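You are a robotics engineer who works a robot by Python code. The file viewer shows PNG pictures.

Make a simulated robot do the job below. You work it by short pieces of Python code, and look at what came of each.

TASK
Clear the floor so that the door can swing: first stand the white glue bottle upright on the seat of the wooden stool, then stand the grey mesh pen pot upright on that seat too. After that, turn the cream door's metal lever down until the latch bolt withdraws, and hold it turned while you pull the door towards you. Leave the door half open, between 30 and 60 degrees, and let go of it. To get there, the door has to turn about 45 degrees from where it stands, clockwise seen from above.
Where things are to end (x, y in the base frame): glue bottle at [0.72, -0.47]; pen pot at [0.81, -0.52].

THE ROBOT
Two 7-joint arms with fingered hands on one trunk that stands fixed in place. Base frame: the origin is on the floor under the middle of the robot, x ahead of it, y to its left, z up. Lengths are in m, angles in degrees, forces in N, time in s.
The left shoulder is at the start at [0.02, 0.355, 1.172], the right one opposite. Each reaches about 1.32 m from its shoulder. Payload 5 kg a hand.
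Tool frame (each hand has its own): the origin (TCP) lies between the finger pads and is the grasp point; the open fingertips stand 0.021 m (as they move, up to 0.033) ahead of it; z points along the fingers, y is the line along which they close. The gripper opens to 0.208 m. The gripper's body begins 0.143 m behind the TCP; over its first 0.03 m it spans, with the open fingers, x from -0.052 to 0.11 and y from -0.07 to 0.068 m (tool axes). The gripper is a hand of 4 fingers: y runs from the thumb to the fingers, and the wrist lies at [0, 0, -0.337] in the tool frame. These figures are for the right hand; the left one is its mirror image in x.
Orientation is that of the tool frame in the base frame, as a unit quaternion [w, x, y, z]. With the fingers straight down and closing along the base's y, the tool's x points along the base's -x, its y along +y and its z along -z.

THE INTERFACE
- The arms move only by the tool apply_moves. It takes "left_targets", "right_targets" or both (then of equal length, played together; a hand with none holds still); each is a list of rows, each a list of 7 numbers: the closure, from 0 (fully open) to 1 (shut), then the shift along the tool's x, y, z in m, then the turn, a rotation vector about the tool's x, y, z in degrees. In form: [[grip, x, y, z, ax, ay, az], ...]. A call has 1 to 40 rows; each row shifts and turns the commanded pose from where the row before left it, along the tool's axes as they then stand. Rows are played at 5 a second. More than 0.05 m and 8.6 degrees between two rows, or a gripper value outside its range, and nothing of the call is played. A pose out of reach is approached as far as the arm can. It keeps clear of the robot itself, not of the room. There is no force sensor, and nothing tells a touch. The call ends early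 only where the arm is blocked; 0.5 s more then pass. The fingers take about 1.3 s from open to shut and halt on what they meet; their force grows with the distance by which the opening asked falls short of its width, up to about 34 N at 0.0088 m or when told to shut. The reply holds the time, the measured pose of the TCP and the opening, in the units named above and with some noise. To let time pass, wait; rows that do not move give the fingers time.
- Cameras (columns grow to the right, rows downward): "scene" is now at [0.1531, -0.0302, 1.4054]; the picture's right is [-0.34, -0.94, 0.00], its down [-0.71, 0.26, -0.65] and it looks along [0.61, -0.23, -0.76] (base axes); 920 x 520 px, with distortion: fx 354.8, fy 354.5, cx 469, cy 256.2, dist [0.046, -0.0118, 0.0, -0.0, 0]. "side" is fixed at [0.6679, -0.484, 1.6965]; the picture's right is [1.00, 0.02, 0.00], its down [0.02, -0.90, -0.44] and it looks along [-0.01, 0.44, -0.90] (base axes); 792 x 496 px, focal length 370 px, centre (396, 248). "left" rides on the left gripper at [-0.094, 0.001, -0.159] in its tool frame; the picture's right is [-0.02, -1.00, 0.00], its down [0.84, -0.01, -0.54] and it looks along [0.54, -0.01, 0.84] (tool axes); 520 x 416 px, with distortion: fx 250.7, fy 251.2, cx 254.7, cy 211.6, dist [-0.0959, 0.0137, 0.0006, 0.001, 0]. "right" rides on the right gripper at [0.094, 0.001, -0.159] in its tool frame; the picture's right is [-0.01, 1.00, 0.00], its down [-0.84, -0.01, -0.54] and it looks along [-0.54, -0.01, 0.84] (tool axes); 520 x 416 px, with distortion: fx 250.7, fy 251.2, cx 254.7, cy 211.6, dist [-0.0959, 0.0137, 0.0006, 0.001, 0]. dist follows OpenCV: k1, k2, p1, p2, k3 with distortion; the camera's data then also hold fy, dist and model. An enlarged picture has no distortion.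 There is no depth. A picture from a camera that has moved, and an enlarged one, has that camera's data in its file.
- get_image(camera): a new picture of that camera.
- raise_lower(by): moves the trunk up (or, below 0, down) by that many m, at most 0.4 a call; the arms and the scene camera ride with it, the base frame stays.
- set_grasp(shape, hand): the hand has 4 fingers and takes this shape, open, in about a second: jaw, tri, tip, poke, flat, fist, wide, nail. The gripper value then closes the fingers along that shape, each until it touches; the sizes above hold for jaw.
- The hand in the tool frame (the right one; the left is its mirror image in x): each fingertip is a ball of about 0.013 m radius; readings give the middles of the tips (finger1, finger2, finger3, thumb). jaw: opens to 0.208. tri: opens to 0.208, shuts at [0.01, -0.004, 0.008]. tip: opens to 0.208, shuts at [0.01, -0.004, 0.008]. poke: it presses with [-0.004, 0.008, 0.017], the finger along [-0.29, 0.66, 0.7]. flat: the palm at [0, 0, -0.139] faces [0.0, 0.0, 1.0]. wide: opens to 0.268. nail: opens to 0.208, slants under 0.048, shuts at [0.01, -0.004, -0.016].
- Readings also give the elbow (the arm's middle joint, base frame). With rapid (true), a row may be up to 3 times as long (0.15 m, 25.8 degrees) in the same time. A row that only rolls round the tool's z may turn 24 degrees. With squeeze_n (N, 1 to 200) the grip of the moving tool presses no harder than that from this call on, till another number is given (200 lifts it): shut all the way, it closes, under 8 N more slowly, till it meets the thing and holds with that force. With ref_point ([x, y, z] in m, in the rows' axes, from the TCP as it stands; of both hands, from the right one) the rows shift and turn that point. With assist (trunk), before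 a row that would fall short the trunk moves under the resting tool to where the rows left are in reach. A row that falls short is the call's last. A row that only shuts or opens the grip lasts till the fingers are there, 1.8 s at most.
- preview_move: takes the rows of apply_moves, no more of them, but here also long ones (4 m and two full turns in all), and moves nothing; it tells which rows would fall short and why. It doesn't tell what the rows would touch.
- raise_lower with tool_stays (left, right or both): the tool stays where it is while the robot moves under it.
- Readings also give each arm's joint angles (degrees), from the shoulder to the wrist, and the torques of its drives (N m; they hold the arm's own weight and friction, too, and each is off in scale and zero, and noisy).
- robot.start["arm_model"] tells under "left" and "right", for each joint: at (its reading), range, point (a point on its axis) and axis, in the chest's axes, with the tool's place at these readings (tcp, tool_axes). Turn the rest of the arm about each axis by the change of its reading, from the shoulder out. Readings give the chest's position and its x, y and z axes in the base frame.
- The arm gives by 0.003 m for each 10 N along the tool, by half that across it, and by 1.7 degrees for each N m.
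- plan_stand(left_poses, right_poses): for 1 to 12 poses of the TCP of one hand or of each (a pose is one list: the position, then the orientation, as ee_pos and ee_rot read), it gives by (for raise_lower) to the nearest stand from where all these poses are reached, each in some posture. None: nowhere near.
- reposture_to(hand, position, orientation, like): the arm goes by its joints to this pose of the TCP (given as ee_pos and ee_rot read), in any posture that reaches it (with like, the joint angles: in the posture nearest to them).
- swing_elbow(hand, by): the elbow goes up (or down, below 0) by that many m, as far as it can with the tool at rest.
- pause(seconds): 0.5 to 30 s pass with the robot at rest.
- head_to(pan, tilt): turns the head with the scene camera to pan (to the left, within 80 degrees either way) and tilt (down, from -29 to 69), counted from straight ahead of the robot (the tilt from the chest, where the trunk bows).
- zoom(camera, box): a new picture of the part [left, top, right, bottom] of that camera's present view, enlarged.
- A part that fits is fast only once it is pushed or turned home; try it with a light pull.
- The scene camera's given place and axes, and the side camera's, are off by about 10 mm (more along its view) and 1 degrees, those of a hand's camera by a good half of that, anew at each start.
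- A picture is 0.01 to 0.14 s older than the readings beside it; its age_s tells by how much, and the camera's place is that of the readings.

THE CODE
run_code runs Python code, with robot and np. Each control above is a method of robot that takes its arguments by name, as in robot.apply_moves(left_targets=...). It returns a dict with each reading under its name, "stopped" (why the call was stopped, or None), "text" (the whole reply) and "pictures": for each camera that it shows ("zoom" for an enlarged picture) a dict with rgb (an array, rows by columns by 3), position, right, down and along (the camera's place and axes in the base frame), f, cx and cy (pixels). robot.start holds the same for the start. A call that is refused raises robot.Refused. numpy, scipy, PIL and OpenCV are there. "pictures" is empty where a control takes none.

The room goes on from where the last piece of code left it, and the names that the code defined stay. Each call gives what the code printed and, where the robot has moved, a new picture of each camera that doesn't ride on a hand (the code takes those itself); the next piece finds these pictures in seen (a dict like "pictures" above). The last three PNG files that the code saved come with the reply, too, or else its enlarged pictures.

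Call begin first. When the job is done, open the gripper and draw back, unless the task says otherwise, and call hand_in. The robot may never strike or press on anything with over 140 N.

Request:
begin()

```text
The code runs in /workdir/runs/start0.
time: 0.0
left_ee_pos: [0.8746, 0.1374, 1.0936]
left_ee_rot: [-0.001, -0.001, 1.0, 0.001]
left_opening: 0.2076
left_shape: jaw
left_fingertips: [[-0.0293, 0.1173, 0.0082], [0.0288, 0.1167, 0.0073], [0.0294, -0.1162, 0.0081], [-0.029, -0.117, 0.0083]]
left_joint angles: [113.3, 9.5, -105.4, 50.3, -65.3, 96.3, -51.0]
left_joint torques: [69.58, -0.02, 17.74, -7.16, -0.06, 0.66, -0.17]
left_elbow: [0.4913, 0.4038, 1.3627]
right_ee_pos: [0.487, -0.2981, 1.159]
right_ee_rot: [0.0, 0.059, 0.998, 0.001]
right_opening: 0.2079
right_shape: jaw
right_fingertips: [[0.0287, 0.1161, 0.0092], [-0.0288, 0.1154, 0.0094], [-0.0293, -0.1159, 0.0095], [0.0294, -0.1165, 0.0084]]
right_joint angles: [104.5, 46.9, -65.2, 117.8, 117.5, -115.2, -3.8]
right_joint torques: [47.87, -5.18, 21.69, -10.14, -0.38, -0.58, 0.82]
right_elbow: [0.3778, -0.7055, 1.2783]
trunk travel left (down, up): [-0.55, 0.071]
chest position: [-0.0, 0.0005, 1.1718]
chest axes: [[1.0, 0.0, -0.0016], [0.0, 1.0, 0.0], [0.0016, 0.0, 1.0]]
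head pan, tilt: [-20.2, 49.1]
at 0 s; pictures: scene, side
```

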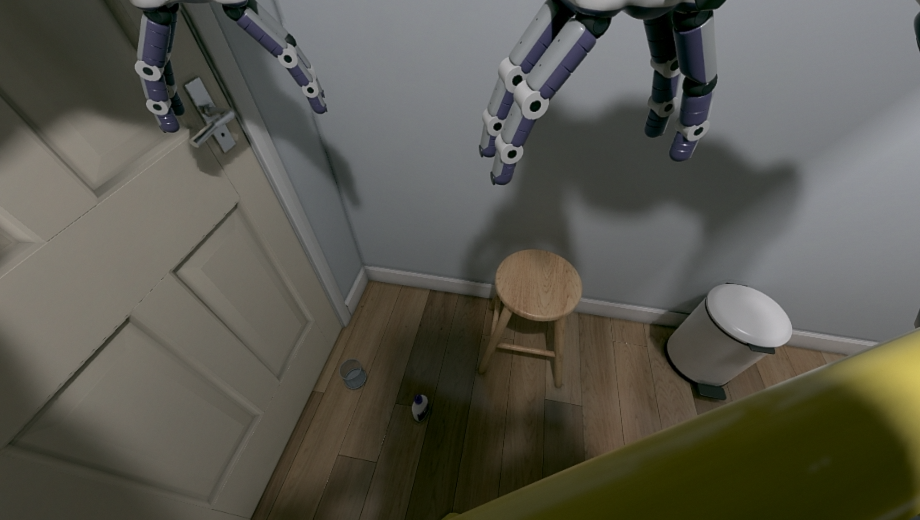

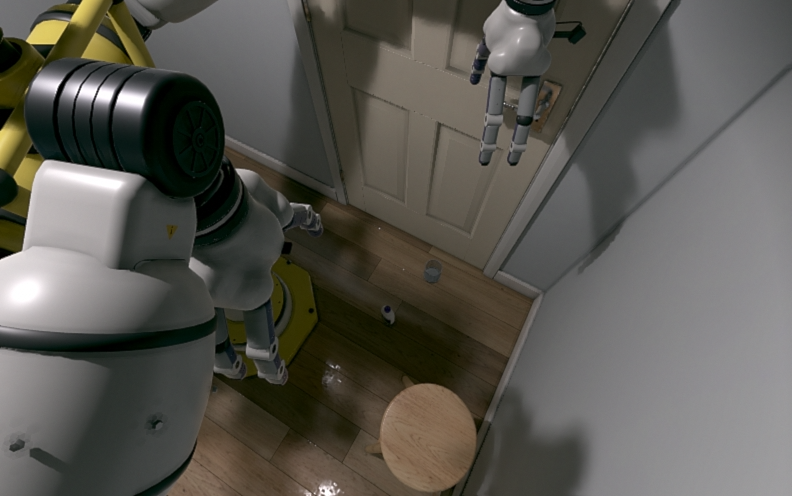

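```python
import json
print(robot.start.keys())
print(json.dumps(robot.start['arm_model'],default=str))
for k,v in robot.start['pictures'].items():
    print(k,{a:b for a,b in v.items() if a!='rgb'})
from PIL import Image
def sv(p,name):
    Image.fromarray(p['rgb']).save(name)
z=robot.zoom(camera='scene',box=[320,330,460,450]); sv(z['pictures']['zoom'],'a.png'); z1=z['pictures']['zoom']
print({a:b for a,b in z1.items() if a!='rgb'}, z1['rgb'].shape)
z=robot.zoom(camera='side',box=[350,240,470,340]); sv(z['pictures']['zoom'],'b.png'); z2=z['pictures']['zoom']
z=robot.zoom(camera='scene',box=[150,60,290,180]); sv(z['pictures']['zoom'],'c.png'); z3=z['pictures']['zoom']
print(z['text'])
```

```text
dict_keys(['stopped', 'text', 'time', 'left_ee_pos', 'left_ee_rot', 'left_opening', 'left_shape', 'left_fingertips', 'left_joint angles', 'left_joint torques', 'left_elbow', 'right_ee_pos', 'right_ee_rot', 'right_opening', 'right_shape', 'right_fingertips', 'right_joint angles', 'right_joint torques', 'right_elbow', 'trunk travel left (down, up)', 'chest position', 'chest axes', 'head pan, tilt', 'pictures', 'arm_model'])
{"left": {"at": [113.29, 9.51, -105.39, 50.25, -65.34, 96.26, -50.97], "range": [[-66.0, 170.0], [-23.0, 147.0], [-147.0, 147.0], [2.0, 144.0], [-164.0, 164.0], [-115.0, 115.0], [-172.0, 172.0]], "point": [[0.02, 0.2686, 0.0], [0.02, 0.3553, 0.0], [0.1585, 0.3805, 0.0596], [0.491, 0.4041, 0.192], [0.6272, 0.3373, 0.224], [0.8743, 0.1372, 0.2593], [0.8743, 0.1372, 0.2043]], "axis": [[0.0, -1.0, 0.0], [-0.3954, 0.0, 0.9185], [-0.9059, -0.1652, -0.39], [0.3409, 0.2618, -0.9029], [-0.7724, 0.6255, -0.1103], [0.6293, 0.7772, 0.0009], [-0.0015, 0.0, 1.0]], "slides": [false, false, false, false, false, false, false], "tcp": [0.8748, 0.1372, -0.0778], "tool_axes": [[-1.0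, -0.0005, -0.0015], [-0.0005, 1.0, 0.0], [0.0015, 0.0, -1.0]]}, "right": {"at": [104.47, 46.86, -65.15, 117.85, 117.46, -115.16, -3.84], "range": [[-66.0, 170.0], [-23.0, 147.0], [-147.0, 147.0], [2.0, 144.0], [-164.0, 164.0], [-115.0, 115.0], [-172.0, 172.0]], "point": [[0.02, -0.2686, 0.0], [0.02, -0.3553, 0.0], [0.1212, -0.4669, 0.0261], [0.3773, -0.7042, 0.1083], [0.4332, -0.5835, 0.188], [0.486, -0.299, 0.3244], [0.4861, -0.2989, 0.2694]], "axis": [[0.0, -1.0, 0.0], [0.2498, 0.0, -0.9683], [0.6621, -0.7297, 0.1708], [-0.5236, -0.2873, 0.802], [0.1649, 0.8894, 0.4263], [0.9831, -0.1829, 0.0013], [0.0015, 0.0009, -1.0]], "slides": [false, false, false, false, false, false, false], "tcp": [0.4865, -0.2987, -0.0128], "tool_axes": [[-0.9932, 0.1166, -0.0014], [0.1166, 0.9932, 0.0011], [0.0015, 0.0009, -1.0]]}}
scene {'position': array([ 0.1531, -0.0302,  1.4054]), 'right': array([-0.3449, -0.9386,  0.    ]), 'down': array([-0.7093,  0.2606, -0.6549]), 'along': array([ 0.6147, -0.2259, -0.7557]), 'f': 354.8, 'cx': 469.0, 'cy': 256.2, 'fy': 354.5, 'dist': array([ 0.046 , -0.0118,  0.    , -0.    ,  0.    ]), 'model': 'radial', 'age_s': 0.029}
right {'position': array([ 0.3927, -0.2862,  1.3196]), 'right': array([1.306e-01, 9.915e-01, 8.000e-04]), 'down': array([ 0.8355, -0.1105,  0.5382]), 'along': array([ 0.5336, -0.0696, -0.8429]), 'f': 250.7, 'cx': 254.7, 'cy': 211.6, 'fy': 251.2, 'dist': array([-0.0959,  0.0137,  0.0006,  0.001 ,  0.    ]), 'model': 'radial', 'age_s': 0.027}
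left {'position': array([0.9697, 0.1382, 1.2518]), 'right': array([ 0.0145, -0.9999, -0.0016]), 'down': array([-0.8433, -0.0131,  0.5372]), 'along': array([-0.5373, -0.0064, -0.8434]), 'f': 250.7, 'cx': 254.7, 'cy': 211.6, 'fy': 251.2, 'dist': array([-0.0959,  0.0137,  0.0006,  0.001 ,  0.    ]), 'model': 'radial', 'age_s': 0.052}
side {'position': array([ 0.6679, -0.484 ,  1.6965]), 'right': array([0.9998, 0.0213, 0.    ]), 'down': array([ 0.0191, -0.8985, -0.4385]), 'along': array([-0.0093,  0.4384, -0.8987]), 'f': 370.1, 'cx': 396.0, 'cy': 248.0, 'age_s': 0.084}
{'position': array([ 0.1531, -0.0302,  1.4054]), 'right': array([-0.3449, -0.9386,  0.    ]), 'down': array([-0.7093,  0.2606, -0.6549]), 'along': array([ 0.6147, -0.2259, -0.7557]), 'f': 1551.0, 'cx': 802.0, 'cy': -320.0, 'age_s': 0.029} (518, 920, 3)
4.38 times; it has an f, cx and cy of its own
at 0 s; pictures: a.png, b.png, c.png
```

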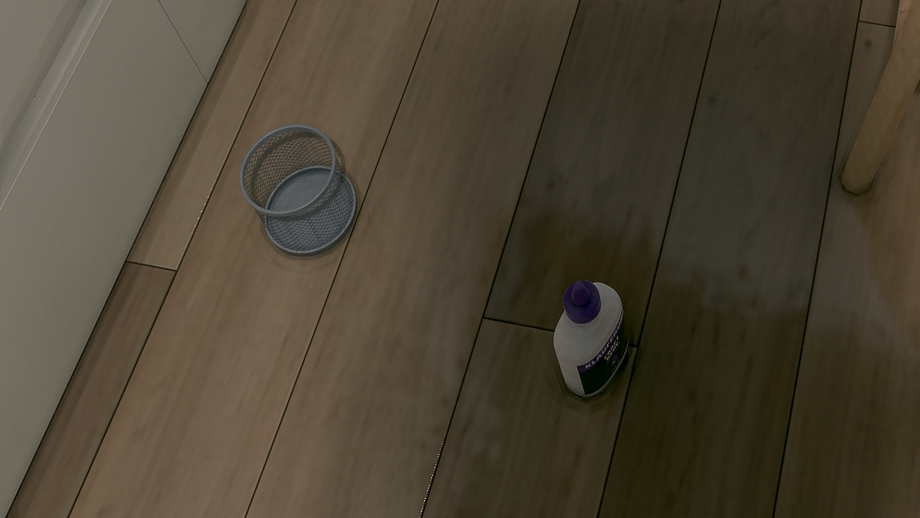

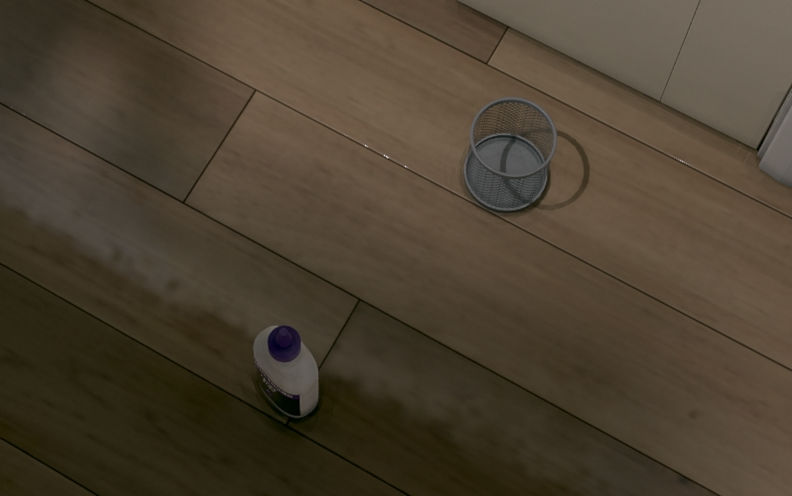

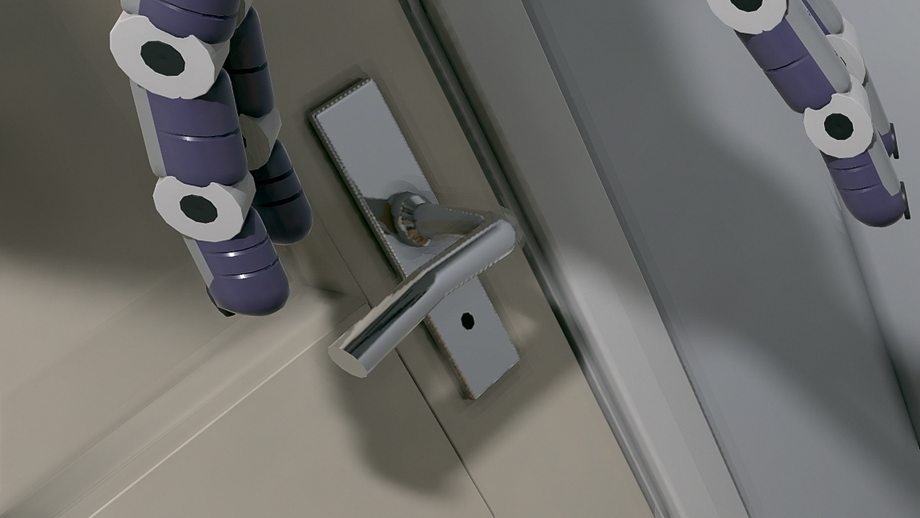

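```python
import cv2
from scipy.spatial.transform import Rotation as Rot
np.set_printoptions(precision=4,suppress=True,linewidth=160)
def ray(p,u,v):
    fx=p['f']; fy=p.get('fy',fx)
    if 'dist' in p and p['dist'] is not None:
        K=np.array([[fx,0,p['cx']],[0,fy,p['cy']],[0,0,1.]])
        xy=cv2.undistortPointsIter(np.array([[[u,v]]],float),K,np.array(p['dist'],float),None,None,(3,100,1e-9))[0,0]
    else: xy=[(u-p['cx'])/fx,(v-p['cy'])/fy]
    d=xy[0]*np.array(p['right'])+xy[1]*np.array(p['down'])+np.array(p['along'])
    return np.array(p['position'],float),d/np.linalg.norm(d)
def onz(p,u,v,z=0):
    o,d=ray(p,u,v); return o+d*(z-o[2])/d[2]
def tri(*obs):
    A=np.zeros((3,3));b=np.zeros(3);R=[]
    for p,u,v in obs:
        o,d=ray(p,u,v);M=np.eye(3)-np.outer(d,d);A+=M;b+=M@o;R.append((o,M))
    x=np.linalg.solve(A,b)
    return x,[round(float(np.linalg.norm(M@(x-o))),4) for o,M in R]
def proj(p,X):
    X=np.atleast_2d(X)-p['position']
    c=np.stack([X@p['right'],X@p['down'],X@p['along']],1)
    fx=p['f']; fy=p.get('fy',fx)
    K=np.array([[fx,0,p['cx']],[0,fy,p['cy']],[0,0,1.]])
    d=np.array(p.get('dist',np.zeros(5)),float)
    return cv2.projectPoints(c,np.zeros(3),np.zeros(3),K,d)[0][:,0]
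S0=robot.start['pictures']['scene'];D0=robot.start['pictures']['side']
print('bottle tip',tri((z1,581,289),(z2,284,334)))
print('pot top',tri((z1,288,171),(z2,513,138)))
print('pot bottom',tri((z1,310,210),(z2,506,172)))
print('pot bottom z0',onz(z1,310,210),onz(z2,506,172))
print('floor joint',tri((z1,484,318),(z2,359,300)),onz(z1,484,318),onz(z2,359,300))
print('floor joint',tri((z1,176,270),(z2,488,63)),onz(z1,176,270),onz(z2,488,63))
print('stool',tri((S0,538,284),(D0,428,436)))
for uv in [(343,326),(251,519),(368,278),(350,320),(490,298),(870,357)]: print(uv,onz(S0,*uv))
for uv in [(346,203),(485,272),(540,297),(226,145),(497,280)]: print(uv,onz(D0,*uv))
sv(robot.start['pictures']['left'],'a.png');sv(robot.start['pictures']['right'],'b.png')
z=robot.zoom(camera='side',box=[470,50,600,160]); sv(z['pictures']['zoom'],'c.png'); z4=z['pictures']['zoom']
```

```text
bottle tip (array([ 0.6225, -0.0192,  0.1687]), [0.0017, 0.0017])
pot top (array([0.8294, 0.193 , 0.1111]), [0.0024, 0.0024])
pot bottom (array([0.8308, 0.1943, 0.0236]), [0.0028, 0.0028])
pot bottom z0 [0.8443 0.2006 0.    ] [0.8316 0.2012 0.    ]
floor joint (array([0.6893, 0.0678, 0.0033]), [0.0035, 0.0035]) [0.6928 0.0709 0.    ] [0.6874 0.0658 0.    ]
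floor joint (array([0.8155, 0.3125, 0.0252]), [0.0039, 0.0039]) [0.8302 0.3223 0.    ] [0.8158 0.3206 0.    ]
stool (array([ 0.7647, -0.506 ,  0.408 ]), [0.0046, 0.0046])
(343, 326) [1.1035 0.2179 0.    ]
(251, 519) [0.5086 0.5665 0.    ]
(368, 278) [1.3346 0.0691 0.    ]
(350, 320) [1.1237 0.1848 0.    ]
(490, 298) [ 1.0149 -0.4533  0.    ]
(870, 357) [ 0.2215 -1.7972  0.    ]
(346, 203) [0.3735 0.6092 0.    ]
(485, 272) [ 1.0931  0.221  -0.    ]
(540, 297) [1.3457 0.0971 0.    ]
(226, 145) [-0.3672  0.9985  0.    ]
(497, 280) [1.1483 0.1799 0.    ]
at 0 s; pictures: a.png, b.png, c.png
```

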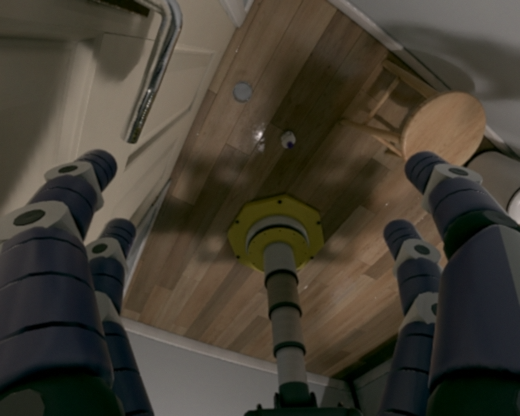

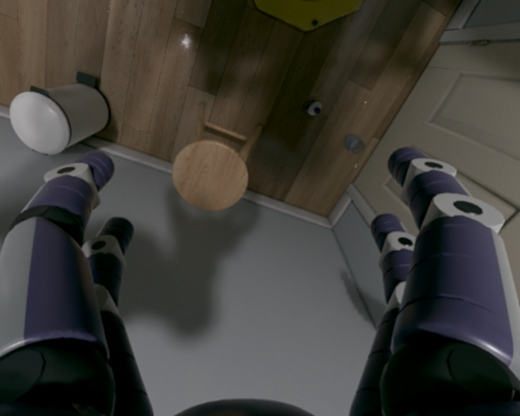

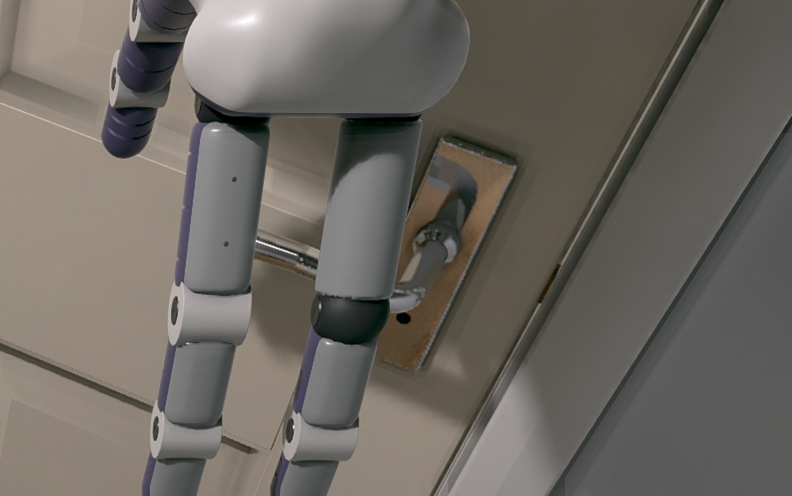

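```python
def q2R(q): return Rot.from_quat([q[1],q[2],q[3],q[0]]).as_matrix()
def R2q(R):
    x,y,z,w=Rot.from_matrix(R).as_quat(); return [float(w),float(x),float(y),float(z)]
Rdown=np.array([[-1,0,0],[0,1,0],[0,0,-1.]]).T
def Rz(a): return Rot.from_euler('z',a,degrees=True).as_matrix()
def Ry(a): return Rot.from_euler('y',a,degrees=True).as_matrix()
def Rx(a): return Rot.from_euler('x',a,degrees=True).as_matrix()
def Rg(yaw,tilt=0): # fingers down, leaning forward (tips ahead) by tilt, heading yaw
    return Rz(yaw)@Ry(-tilt)@Rdown
def pose(p,R): return [float(a) for a in p]+R2q(R)
for nm,ps in [('bottle',[pose([0.622,-0.019,0.08],Rg(0))]),('pot0',[pose([0.83,0.195,0.06],Rg(60))]),('pot15',[pose([0.83,0.195,0.06],Rg(45,15))]),('stool',[pose([0.81,-0.52,0.52],Rg(-29))])]:
    r=robot.plan_stand(right_poses=ps); print(nm,r['text'])
r=robot.head_to(pan=40,tilt=40); print(r['text']); 
p=robot.get_image(camera='scene')['pictures']['scene']; sv(p,'a.png'); S1=p
r=robot.head_to(pan=30,tilt=0)
p=robot.get_image(camera='scene')['pictures']['scene']; sv(p,'b.png'); S2=p
z=robot.zoom(camera='left',box=[60,0,250,152]); sv(z['pictures']['zoom'],'c.png'); z5=z['pictures']['zoom']
r=robot.head_to(pan=0,tilt=50)
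```

```text
bottle by: -0.4
pot0 by: None
pot15 by: -0.5
stool by: -0.3
time: 1.7
left_ee_pos: [0.8746, 0.1374, 1.0935]
left_ee_rot: [-0.001, -0.001, 1.0, 0.001]
left_opening: 0.2076
left_shape: jaw
left_fingertips: [[-0.0293, 0.1173, 0.0082], [0.0288, 0.1167, 0.0073], [0.0294, -0.1162, 0.0081], [-0.029, -0.117, 0.0083]]
left_joint angles: [113.3, 9.5, -105.4, 50.3, -65.3, 96.3, -51.0]
left_joint torques: [71.79, 0.64, 18.73, -7.31, 0.05, 0.53, 0.16]
left_elbow: [0.4913, 0.4038, 1.3627]
right_ee_pos: [0.487, -0.2982, 1.159]
right_ee_rot: [0.0, 0.059, 0.998, 0.001]
right_opening: 0.2079
right_shape: jaw
right_fingertips: [[0.0287, 0.1161, 0.0092], [-0.0288, 0.1154, 0.0094], [-0.0293, -0.1159, 0.0095], [0.0294, -0.1165, 0.0084]]
right_joint angles: [104.5, 46.9, -65.2, 117.8, 117.5, -115.2, -3.8]
right_joint torques: [48.91, -5.05, 22.56, -10.19, -0.36, -0.74, 0.8]
right_elbow: [0.3778, -0.7055, 1.2783]
trunk travel left (down, up): [-0.55, 0.071]
chest position: [-0.0, 0.0005, 1.1718]
chest axes: [[1.0, 0.0, -0.0016], [0.0, 1.0, 0.0], [0.0016, 0.0, 1.0]]
head pan, tilt: [40.0, 39.9]
at 5 s; pictures: scene, side, a.png, b.png, c.png
```

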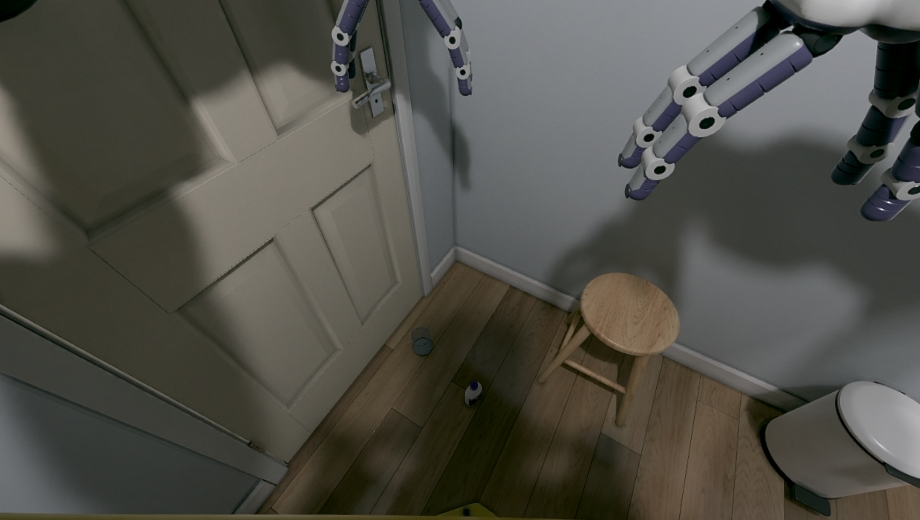

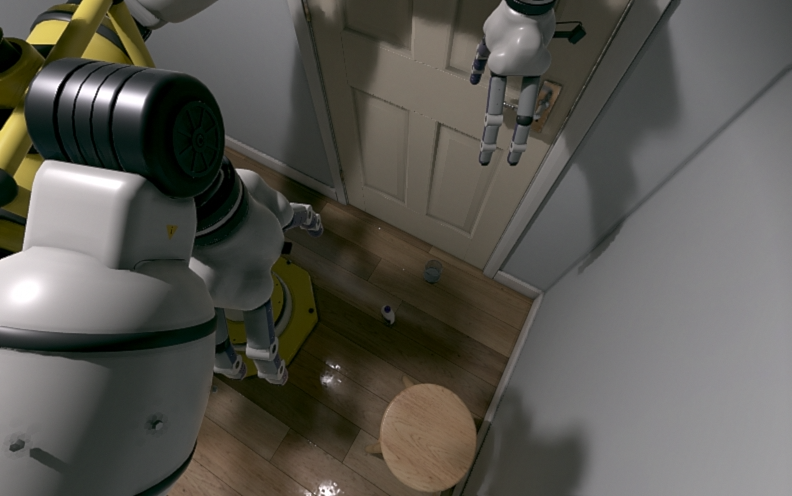

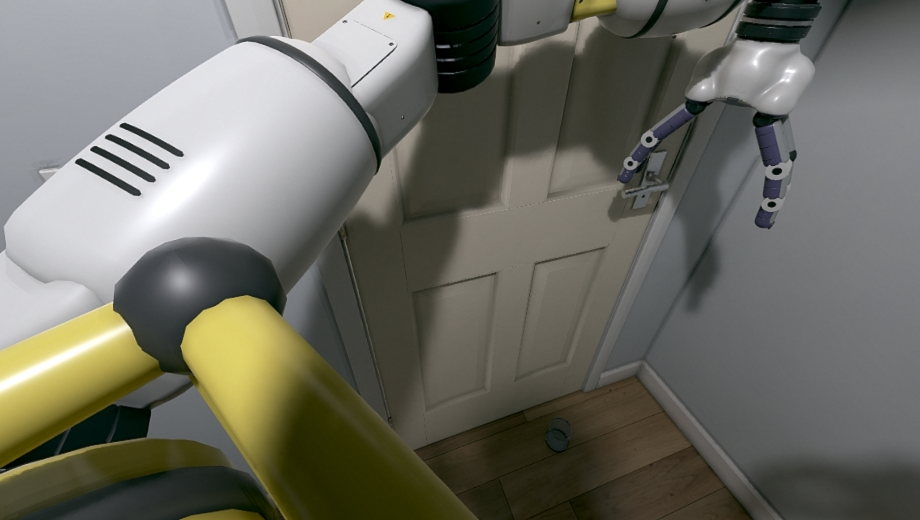

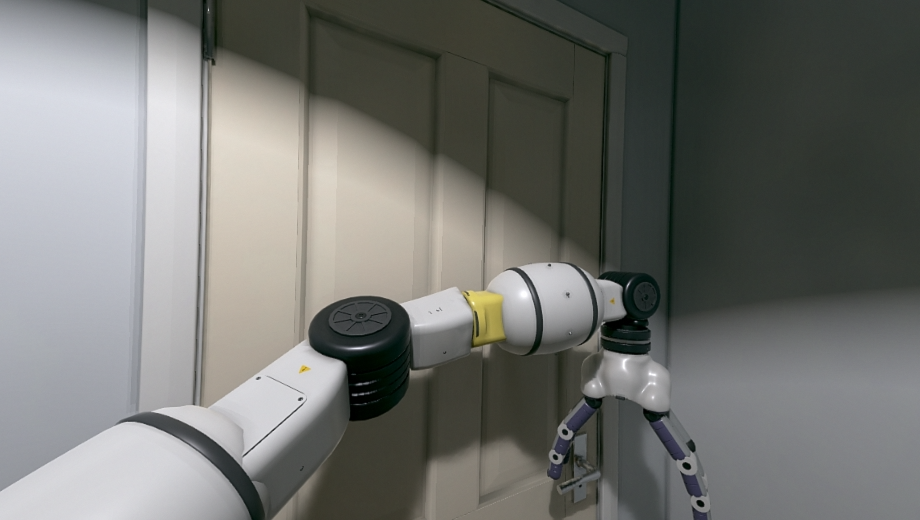

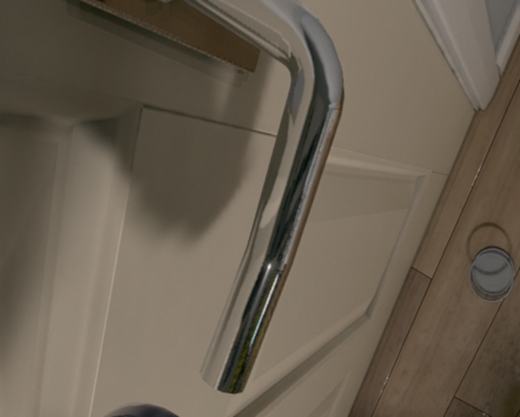

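```python
AM=robot.start['arm_model']
last=r
def fk(hand,q,chest=None):
    m=AM[hand]; R=np.eye(3); t=np.zeros(3); pts=[]
    for i in range(7):
        a=np.array(m['axis'][i],float);a/=np.linalg.norm(a);p=np.array(m['point'][i])
        pts.append(R@p+t)
        Ri=Rot.from_rotvec(a*np.radians(q[i]-m['at'][i])).as_matrix()
        t=t+R@(p-Ri@p); R=R@Ri
    tcp=R@np.array(m['tcp'])+t; Rt=R@np.array(m['tool_axes']).T
    c=np.array(last['chest position']) if chest is None else np.array(chest)
    return tcp+c,Rt,np.array(pts)+c
from scipy.optimize import least_squares
def ik(hand,p,R,q0,chest=None,w=0.002,elbow=None):
    lo,hi=np.array(AM[hand]['range']).T
    q0=np.clip(np.array(q0,float),lo+1e-3,hi-1e-3)
    def f(q):
        t,Rt,pts=fk(hand,q,chest)
        e=[(t-p)*10,Rot.from_matrix(Rt@R.T).as_rotvec()*3,w*np.radians(q-q0)]
        if elbow is not None: e.append(0.02*(pts[3]-elbow))
        return np.concatenate(e)
    s=least_squares(f,q0,bounds=(lo,hi))
    t,Rt,pts=fk(hand,s.x,chest)
    return s.x,np.linalg.norm(t-p),np.degrees(np.linalg.norm(Rot.from_matrix(Rt@R.T).as_rotvec())),pts
def cur(hand): return np.array(last[hand+'_ee_pos']),q2R(last[hand+'_ee_rot'])
def rows_to(p0,R0,p1,R1,g,step=0.03,astep=6,n=None):
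    rv=Rot.from_matrix(R0.T@R1).as_rotvec()
    if n is None: n=max(1,int(np.ceil(max(np.linalg.norm(p1-p0)/step,np.degrees(np.linalg.norm(rv))/astep))))
    rows=[];R=R0.copy()
    for i in range(n):
        d=R.T@((p1-p0)/n)
        rows.append([float(g)]+[float(a) for a in d]+[float(a) for a in np.degrees(rv/n)])
        R=R@Rot.from_rotvec(rv/n).as_matrix()
    return rows
def show(r,hand):
    print('t',r['time'],'stopped',r['stopped'],hand,np.array(r[hand+'_ee_pos']),np.array(r[hand+'_ee_rot']),'open',r[hand+'_opening'],'\n  q',np.array(r[hand+'_joint angles']),'elbow',np.array(r[hand+'_elbow']),'chest',r['chest position'][2],'\n  tau',np.array(r[hand+'_joint torques']))
G={'left':0.,'right':0.}
def play(hand,rows,**kw):
    global last
    for i in range(0,len(rows),40):
        r=robot.apply_moves(**{hand+'_targets':rows[i:i+40]},**kw); last=r
        if r['stopped']: break
    G[hand]=rows[-1][0]
    show(r,hand); return r
def move(hand,p,R=None,g=None,step=0.03,astep=6,preview=False,**kw):
    p0,R0=cur(hand)
    if R is None:R=R0
    if g is None:g=G[hand]
    rows=rows_to(p0,R0,np.array(p,float),R,g,step,astep)
    if preview:
        r=robot.preview_move(**{hand+'_targets':rows}); print(r['text']); return r
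    return play(hand,rows,**kw)
def snap(cam,name=None,box=None):
    p=robot.get_image(camera=cam)['pictures'][cam] if box is None else robot.zoom(camera=cam,box=box)['pictures']['zoom']
    if name: sv(p,name)
    return p
HN=np.array([0.3735,0.609]);dd=np.array([1.095,0.22])-HN;dd/=np.linalg.norm(dd);dn=np.array([dd[1],-dd[0]])
print(dd,dn,np.degrees(np.arctan2(dd[1],dd[0])))
def dclr(P): return (np.atleast_2d(P)[:,:2]-HN)@dn
print('lever tip',tri((z3,349,362),(z5,222,385)))
print('lever bend',tri((z3,505,232),(z5,318,60),(z4,405,298)))
print('rose',tri((z3,412,218),(z4,437,243)))
print('keyhole',tri((z3,468,321),(z4,403,318)))
t,Rt,pts=fk('left',last['left_joint angles']);print(t,pts,dclr(pts))
print(np.linalg.norm(pts[3]-pts[1]),np.linalg.norm(pts[5]-pts[3]))
# wall thing at left
o,d=ray(S1,50,175); s=((HN-o[:2])@dn)/(d[:2]@dn); print('wall thing',o+s*d)
```

```text
[ 0.8802 -0.4746] [-0.4746 -0.8802] -28.331528129652412
lever tip (array([0.9042, 0.2499, 1.0274]), [0.0043, 0.0043])
lever bend (array([0.9965, 0.1939, 1.0335]), [0.0092, 0.0057, 0.0064])
rose (array([1.0108, 0.2271, 1.0405]), [0.0047, 0.0047])
keyhole (array([1.0113, 0.2281, 0.9857]), [0.0047, 0.0047])
[0.8742 0.1374 1.0939] [[0.02   0.2691 1.1718]
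 [0.02   0.3558 1.1718]
 [0.1585 0.381  1.2314]
 [0.491  0.4045 1.3639]
 [0.6271 0.3376 1.3958]
 [0.874  0.1372 1.431 ]
 [0.874  0.1373 1.376 ]] [0.4669 0.3906 0.3027 0.1242 0.1186 0.1777 0.1777]
0.5109661829404009 0.4718938340095369
wall thing [0.1294 0.7406 1.1991]
at 5 s; pictures: none, as the robot has not moved
```

```python
r=move('left',[0.83,0.10,1.22],Rg(0,8)); print(dclr(r['left_elbow']))
if dclr(r['left_elbow'])[0]>0.125:
    r=move('left',[0.77,0.07,1.40],Rg(-10,18)); print(dclr(r['left_elbow']))
```

```text
t 6.3 stopped None left [0.8291 0.0997 1.2178] [ 0.071  0.001  0.997 -0.002] open 0.2077 
  q [ 122.8   11.3 -102.5   59.8  -65.5   95.8  -42.9] elbow [0.4521 0.418  1.4397] chest 1.1737 
  tau [ 66.8    0.86  20.63 -11.69  -0.52   0.26  -0.29]
[0.1308]
t 8.3 stopped None left [0.7691 0.0713 1.4022] [ 0.154  0.087  0.984 -0.011] open 0.2077 
  q [133.6  10.4 -96.2  58.7 -65.5  99.8 -50.1] elbow [0.3905 0.4118 1.5201] chest 1.1716 
  tau [58.57  4.76 18.39 -9.78 -0.84 -0.37  0.01]
[0.1655]
at 8 s; pictures: scene, side
```

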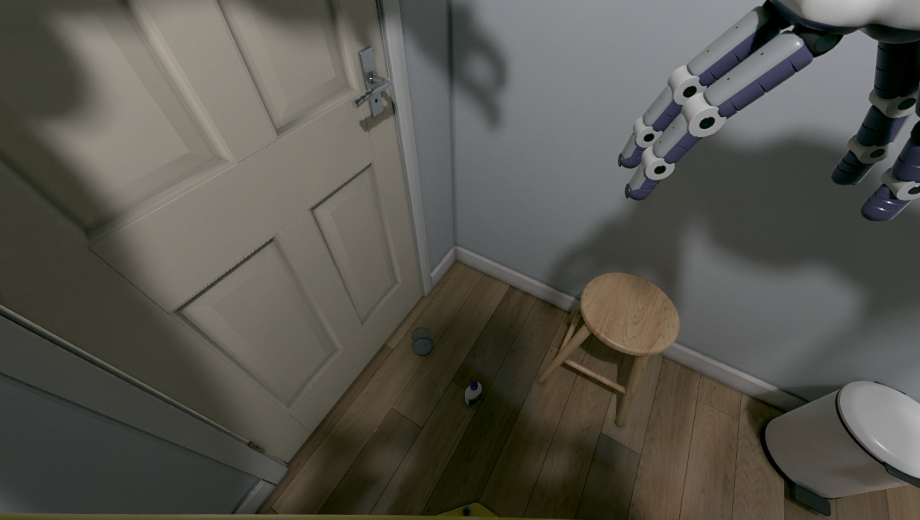

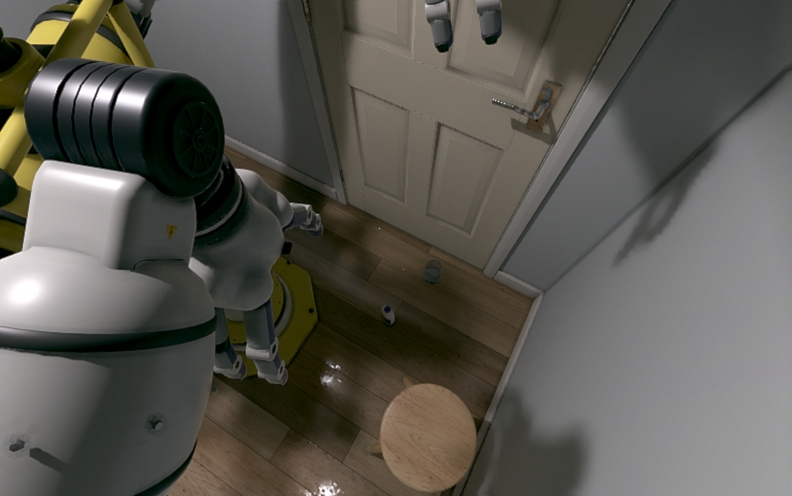

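```python
L_side=snap('side','a.png',[470,60,590,150]); L_scene=snap('scene','b.png',[320,35,440,125])
r=robot.raise_lower(by=-0.3); last=r; print(r['text'])
```

```text
time: 12.6
left_ee_pos: [0.771, 0.0697, 1.1015]
left_ee_rot: [0.154, 0.086, 0.984, -0.013]
left_opening: 0.2077
left_shape: jaw
left_fingertips: [[-0.0293, 0.1173, 0.0082], [0.0288, 0.1167, 0.0073], [0.0294, -0.1162, 0.0081], [-0.029, -0.117, 0.0083]]
left_joint angles: [133.0, 12.2, -79.3, 63.8, -77.7, 108.2, -43.7]
left_joint torques: [56.6, 3.72, 18.92, -7.1, -0.9, -0.27, 0.23]
left_elbow: [0.4538, 0.4272, 1.1745]
right_ee_pos: [0.4875, -0.2984, 0.859]
right_ee_rot: [0.0, 0.059, 0.998, 0.001]
right_opening: 0.2079
right_shape: jaw
right_fingertips: [[0.0287, 0.1161, 0.0092], [-0.0288, 0.1154, 0.0094], [-0.0293, -0.1159, 0.0095], [0.0294, -0.1165, 0.0084]]
right_joint angles: [111.6, 47.7, -63.5, 121.2, 120.2, -115.0, -0.5]
right_joint torques: [46.44, -3.74, 21.04, -10.97, -0.31, -0.65, 0.79]
right_elbow: [0.4012, -0.7109, 0.9766]
trunk travel left (down, up): [-0.25, 0.371]
chest position: [0.0315, 0.0002, 0.8727]
chest axes: [[0.9926, 0.0, -0.1214], [0.0, 1.0, 0.0001], [0.1214, -0.0001, 0.9926]]
head pan, tilt: [-0.1, 50.0]
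at 13 s; pictures: scene, side, a.png, b.png
```

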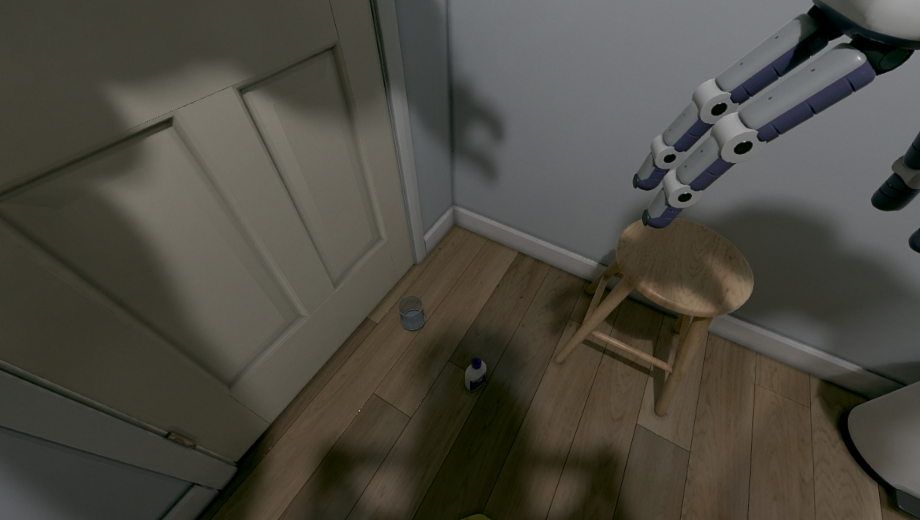

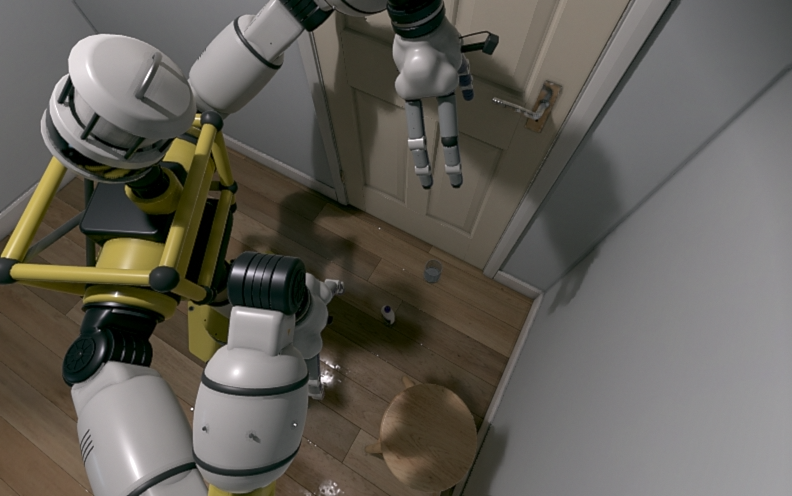

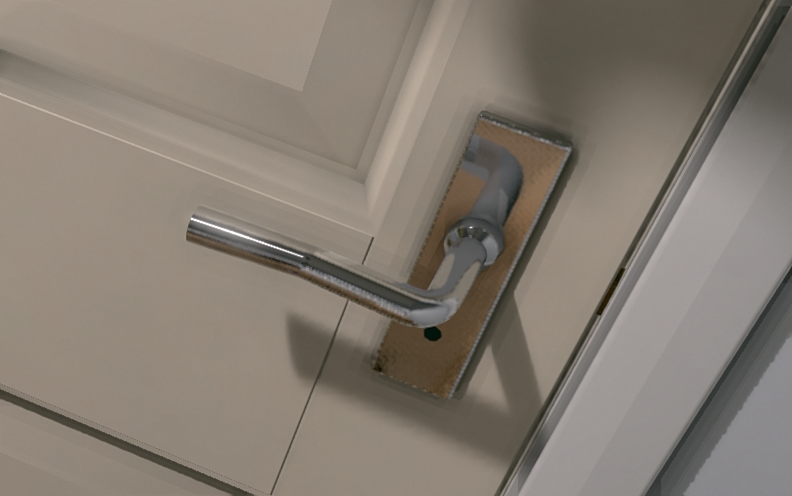

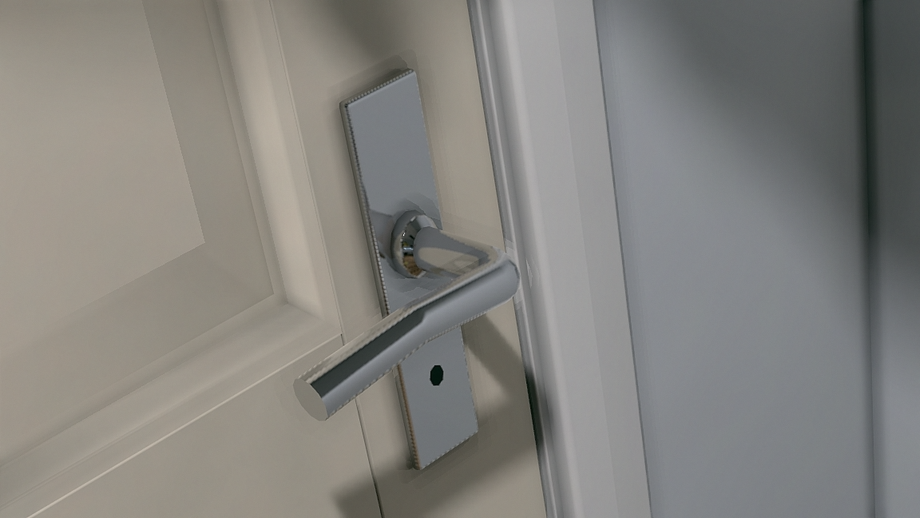

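```python
def chestT(r=None):
    r=r or last
    return np.array(r['chest position']),np.array(r['chest axes']).T
def fk(hand,q,chest=None):
    m=AM[hand]; R=np.eye(3); t=np.zeros(3); pts=[]
    for i in range(7):
        a=np.array(m['axis'][i],float);a/=np.linalg.norm(a);p=np.array(m['point'][i])
        pts.append(R@p+t)
        Ri=Rot.from_rotvec(a*np.radians(q[i]-m['at'][i])).as_matrix()
        t=t+R@(p-Ri@p); R=R@Ri
    tcp=R@np.array(m['tcp'])+t; Rt=R@np.array(m['tool_axes']).T
    c,C=chestT() if chest is None else chest
    return C@tcp+c,C@Rt,np.array(pts)@C.T+c
print(fk('left',last['left_joint angles'])[0],fk('right',last['right_joint angles'])[0])
CH={-0.3:chestT(),0:chestT(robot.start)}
r=move('left',[0.86,0.0,1.30],Rg(-20,45)); print(dclr(r['left_elbow']))
if dclr(r['left_elbow'])[0]>0.17:
    r=robot.raise_lower(by=-0.1); last=r; show(r,'left');show(r,'right'); print(dclr(r['left_elbow']),chestT()); CH[-0.4]=chestT()
```

```text
[0.7726 0.071  1.1015] [ 0.4875 -0.2985  0.8584]
t 14.7 stopped None left [0.8597 0.0007 1.3003] [ 0.371  0.161  0.912 -0.064] open 0.2077 
  q [141.5   4.2 -78.5  45.4 -86.6  90.5 -63. ] elbow [0.4091 0.3575 1.2301] chest 0.8714 
  tau [56.29  8.78 14.28 -7.5  -1.24 -2.37  0.  ]
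[0.2045]
t 16.5 stopped None left [ 0.8579 -0.0009  1.2044] [ 0.378  0.16   0.909 -0.066] open 0.2077 
  q [147.5   6.4 -74.4  51.8 -89.6  92.6 -58.7] elbow [0.4412 0.3753 1.1253] chest 0.7711 
  tau [49.55  9.12 15.24 -7.25 -2.26 -2.26  0.1 ]
t 16.5 stopped None right [ 0.4859 -0.2987  0.7609] [0.002 0.059 0.998 0.002] open 0.2079 
  q [ 118.8   48.2  -61.5  124.   123.2 -115.1    2.9] elbow [ 0.4297 -0.7101  0.8815] chest 0.7711 
  tau [ 43.98  -3.78  18.66 -12.04  -0.51  -0.47   0.76]
[0.1736] (array([ 0.0606, -0.    ,  0.7711]), array([[ 0.9716,  0.0001,  0.2368],
       [-0.0001,  1.    , -0.0001],
       [-0.2368,  0.0001,  0.9716]]))
at 16 s; pictures: scene, side
```

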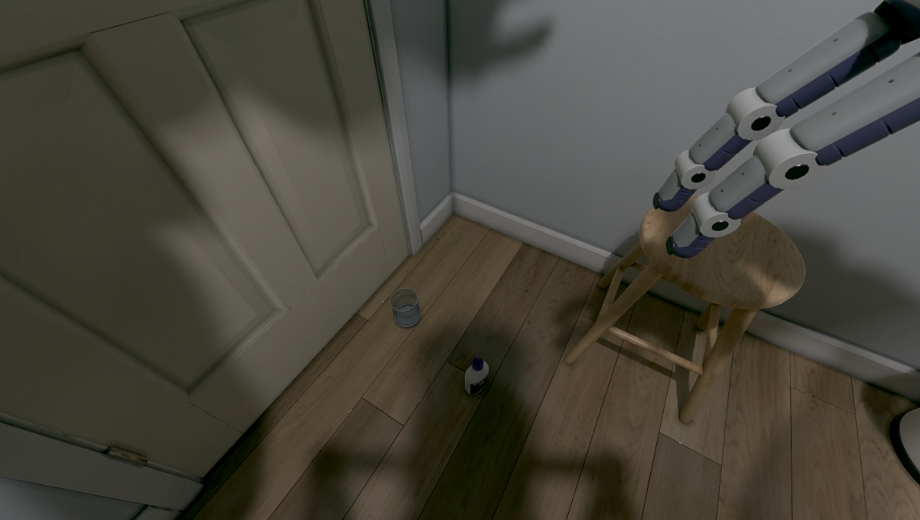

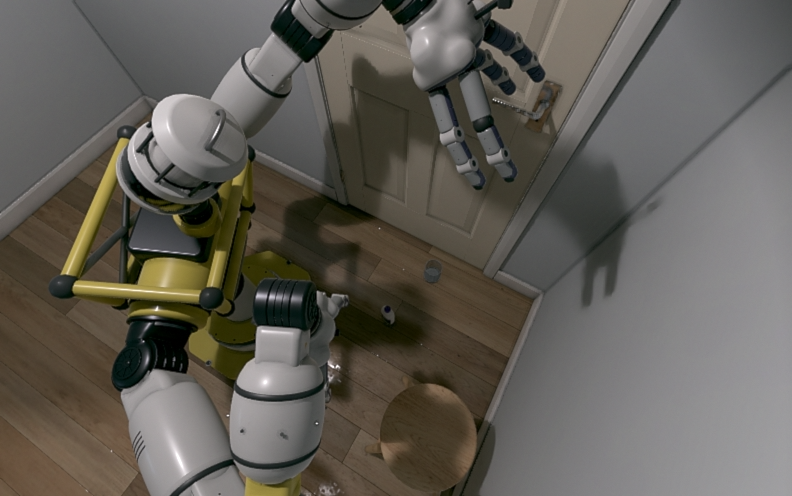

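```python
B1=snap('scene','a.png',[425,345,530,405]); P1=snap('scene','b.png',[355,280,460,340]); T1=snap('right','c.png')
Sc4=snap('scene'); Sd4=snap('side')
print(B1['position'],T1['position'])
```

```text
[ 0.2609 -0.0001  0.9814] [ 0.3916 -0.2861  0.9202]
at 16 s; pictures: a.png, b.png, c.png
```

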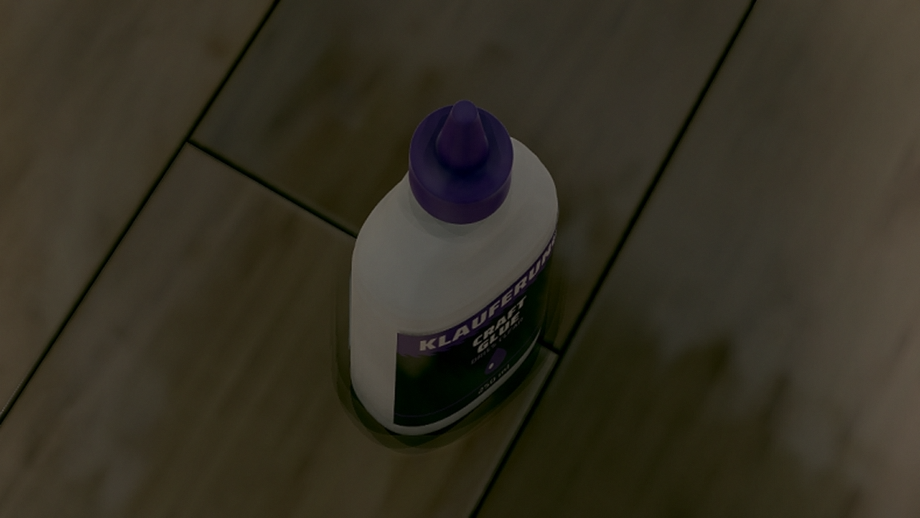

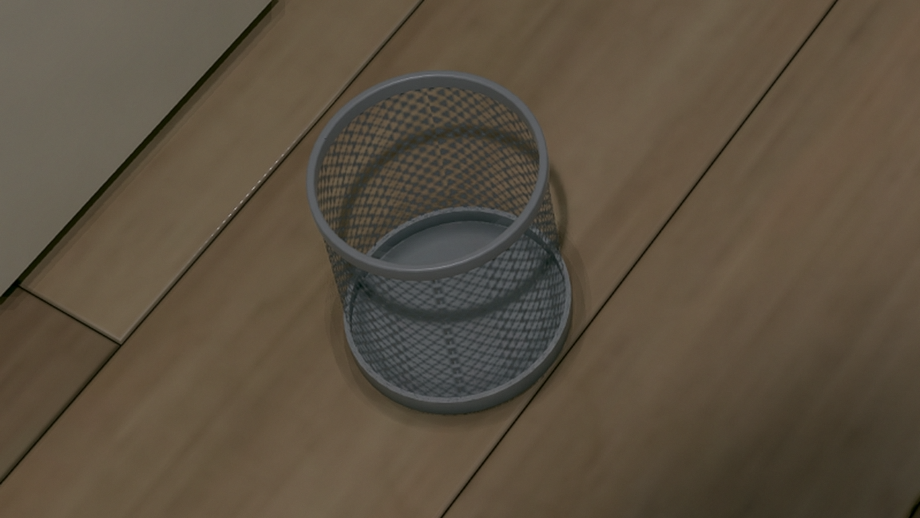

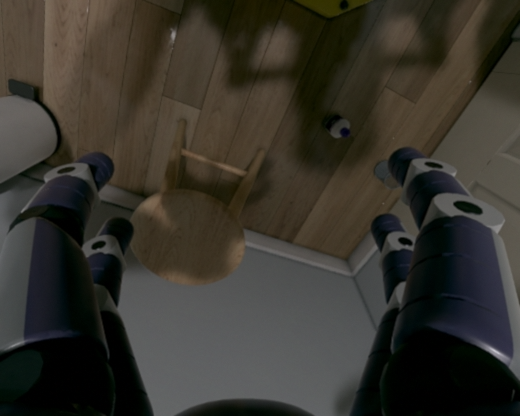

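```python
def bright(p,name,gain=2.0):
    a=p['rgb'].astype(float)/255
    Image.fromarray((np.clip(a**0.8*gain,0,1)*255).astype(np.uint8)).save(name)
Ra=snap('right',None,[110,160,290,304]); Rab=snap('right',None,[290,90,390,170])
r=move('right',[0.58,-0.14,0.68],Rg(-25))
Rb=snap('right')
r=move('right',[0.622,-0.02,0.36],Rg(-48))
Rc=snap('right')
bright(Ra,'a.png',1.6);bright(Rb,'b.png',1.6);bright(Rc,'c.png',1.6)
```

```text
t 18.4 stopped None right [ 0.5808 -0.1392  0.6769] [-0.003  0.216  0.976 -0.006] open 0.2079 
  q [127.   32.1 -86.2 113.1 114.9 -97.3  18.2] elbow [ 0.4936 -0.5972  0.9453] chest 0.7701 
  tau [ 53.82  -0.82  25.61 -10.7   -0.11  -0.82   0.78]
t 21.2 stopped None right [ 0.6211 -0.0181  0.3614] [ 0.     0.407  0.913 -0.001] open 0.2079 
  q [ 108.7   17.8 -103.5  107.4   91.   -77.2   46.9] elbow [ 0.5753 -0.4791  0.802 ] chest 0.7732 
  tau [61.13  1.87 27.46 -1.25 -0.32 -0.67  0.86]
at 21 s; pictures: scene, side, a.png, b.png, c.png
```

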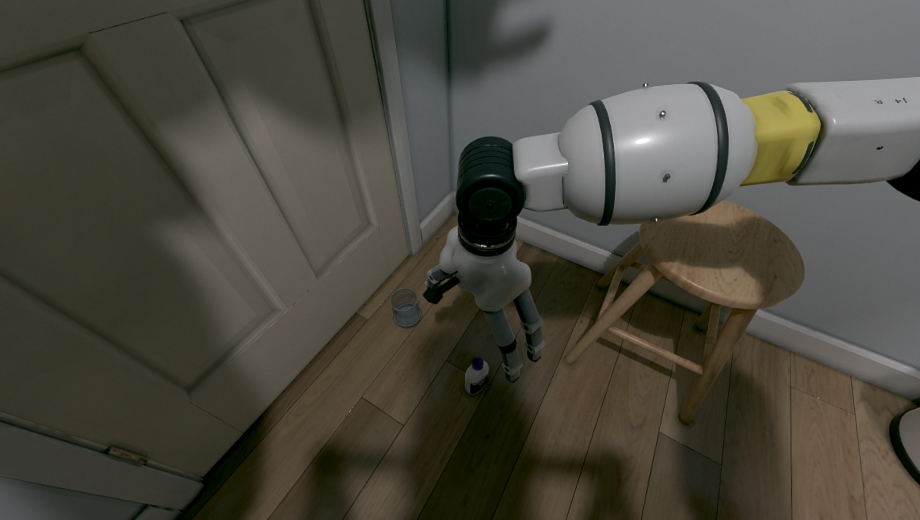

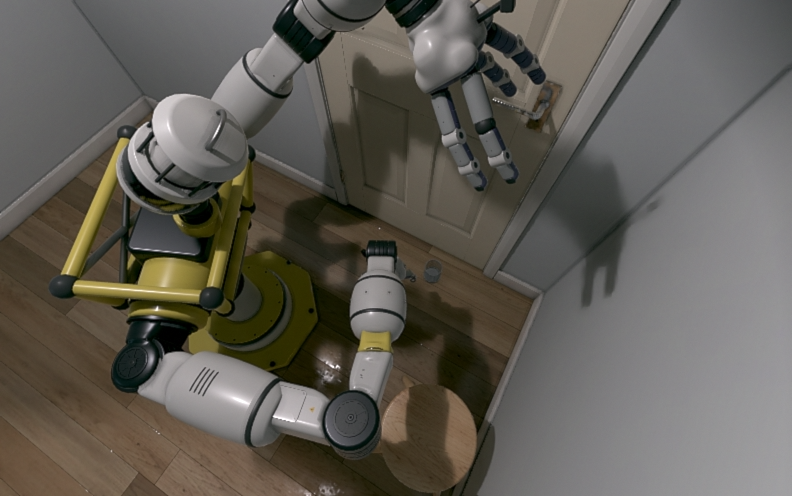

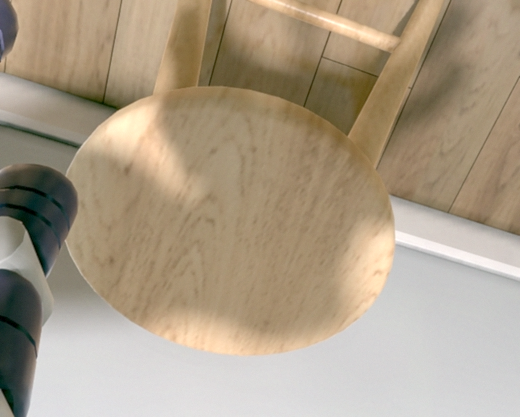

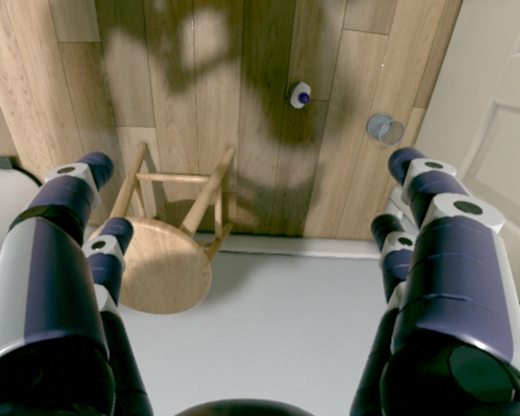

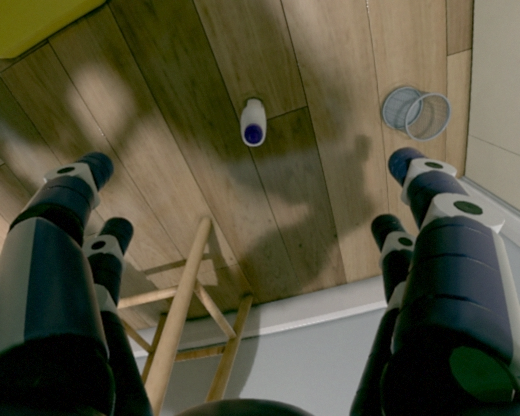

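```python
B2=snap('right',None,[210,85,297,155]); P2=snap('right',None,[372,78,459,148]); 
bright(B2,'a.png',1.6);bright(P2,'b.png',1.6)
T2=snap('side',None,[350,370,510,496]); sv(T2,'c.png')
print(tri((B1,464,110),(Rc,254.5,136),(Rb,304.5,98.5)))
```

```text
(array([ 0.6309, -0.0259,  0.1511]), [0.0036, 0.003, 0.0035])
at 21 s; pictures: a.png, b.png, c.png
```

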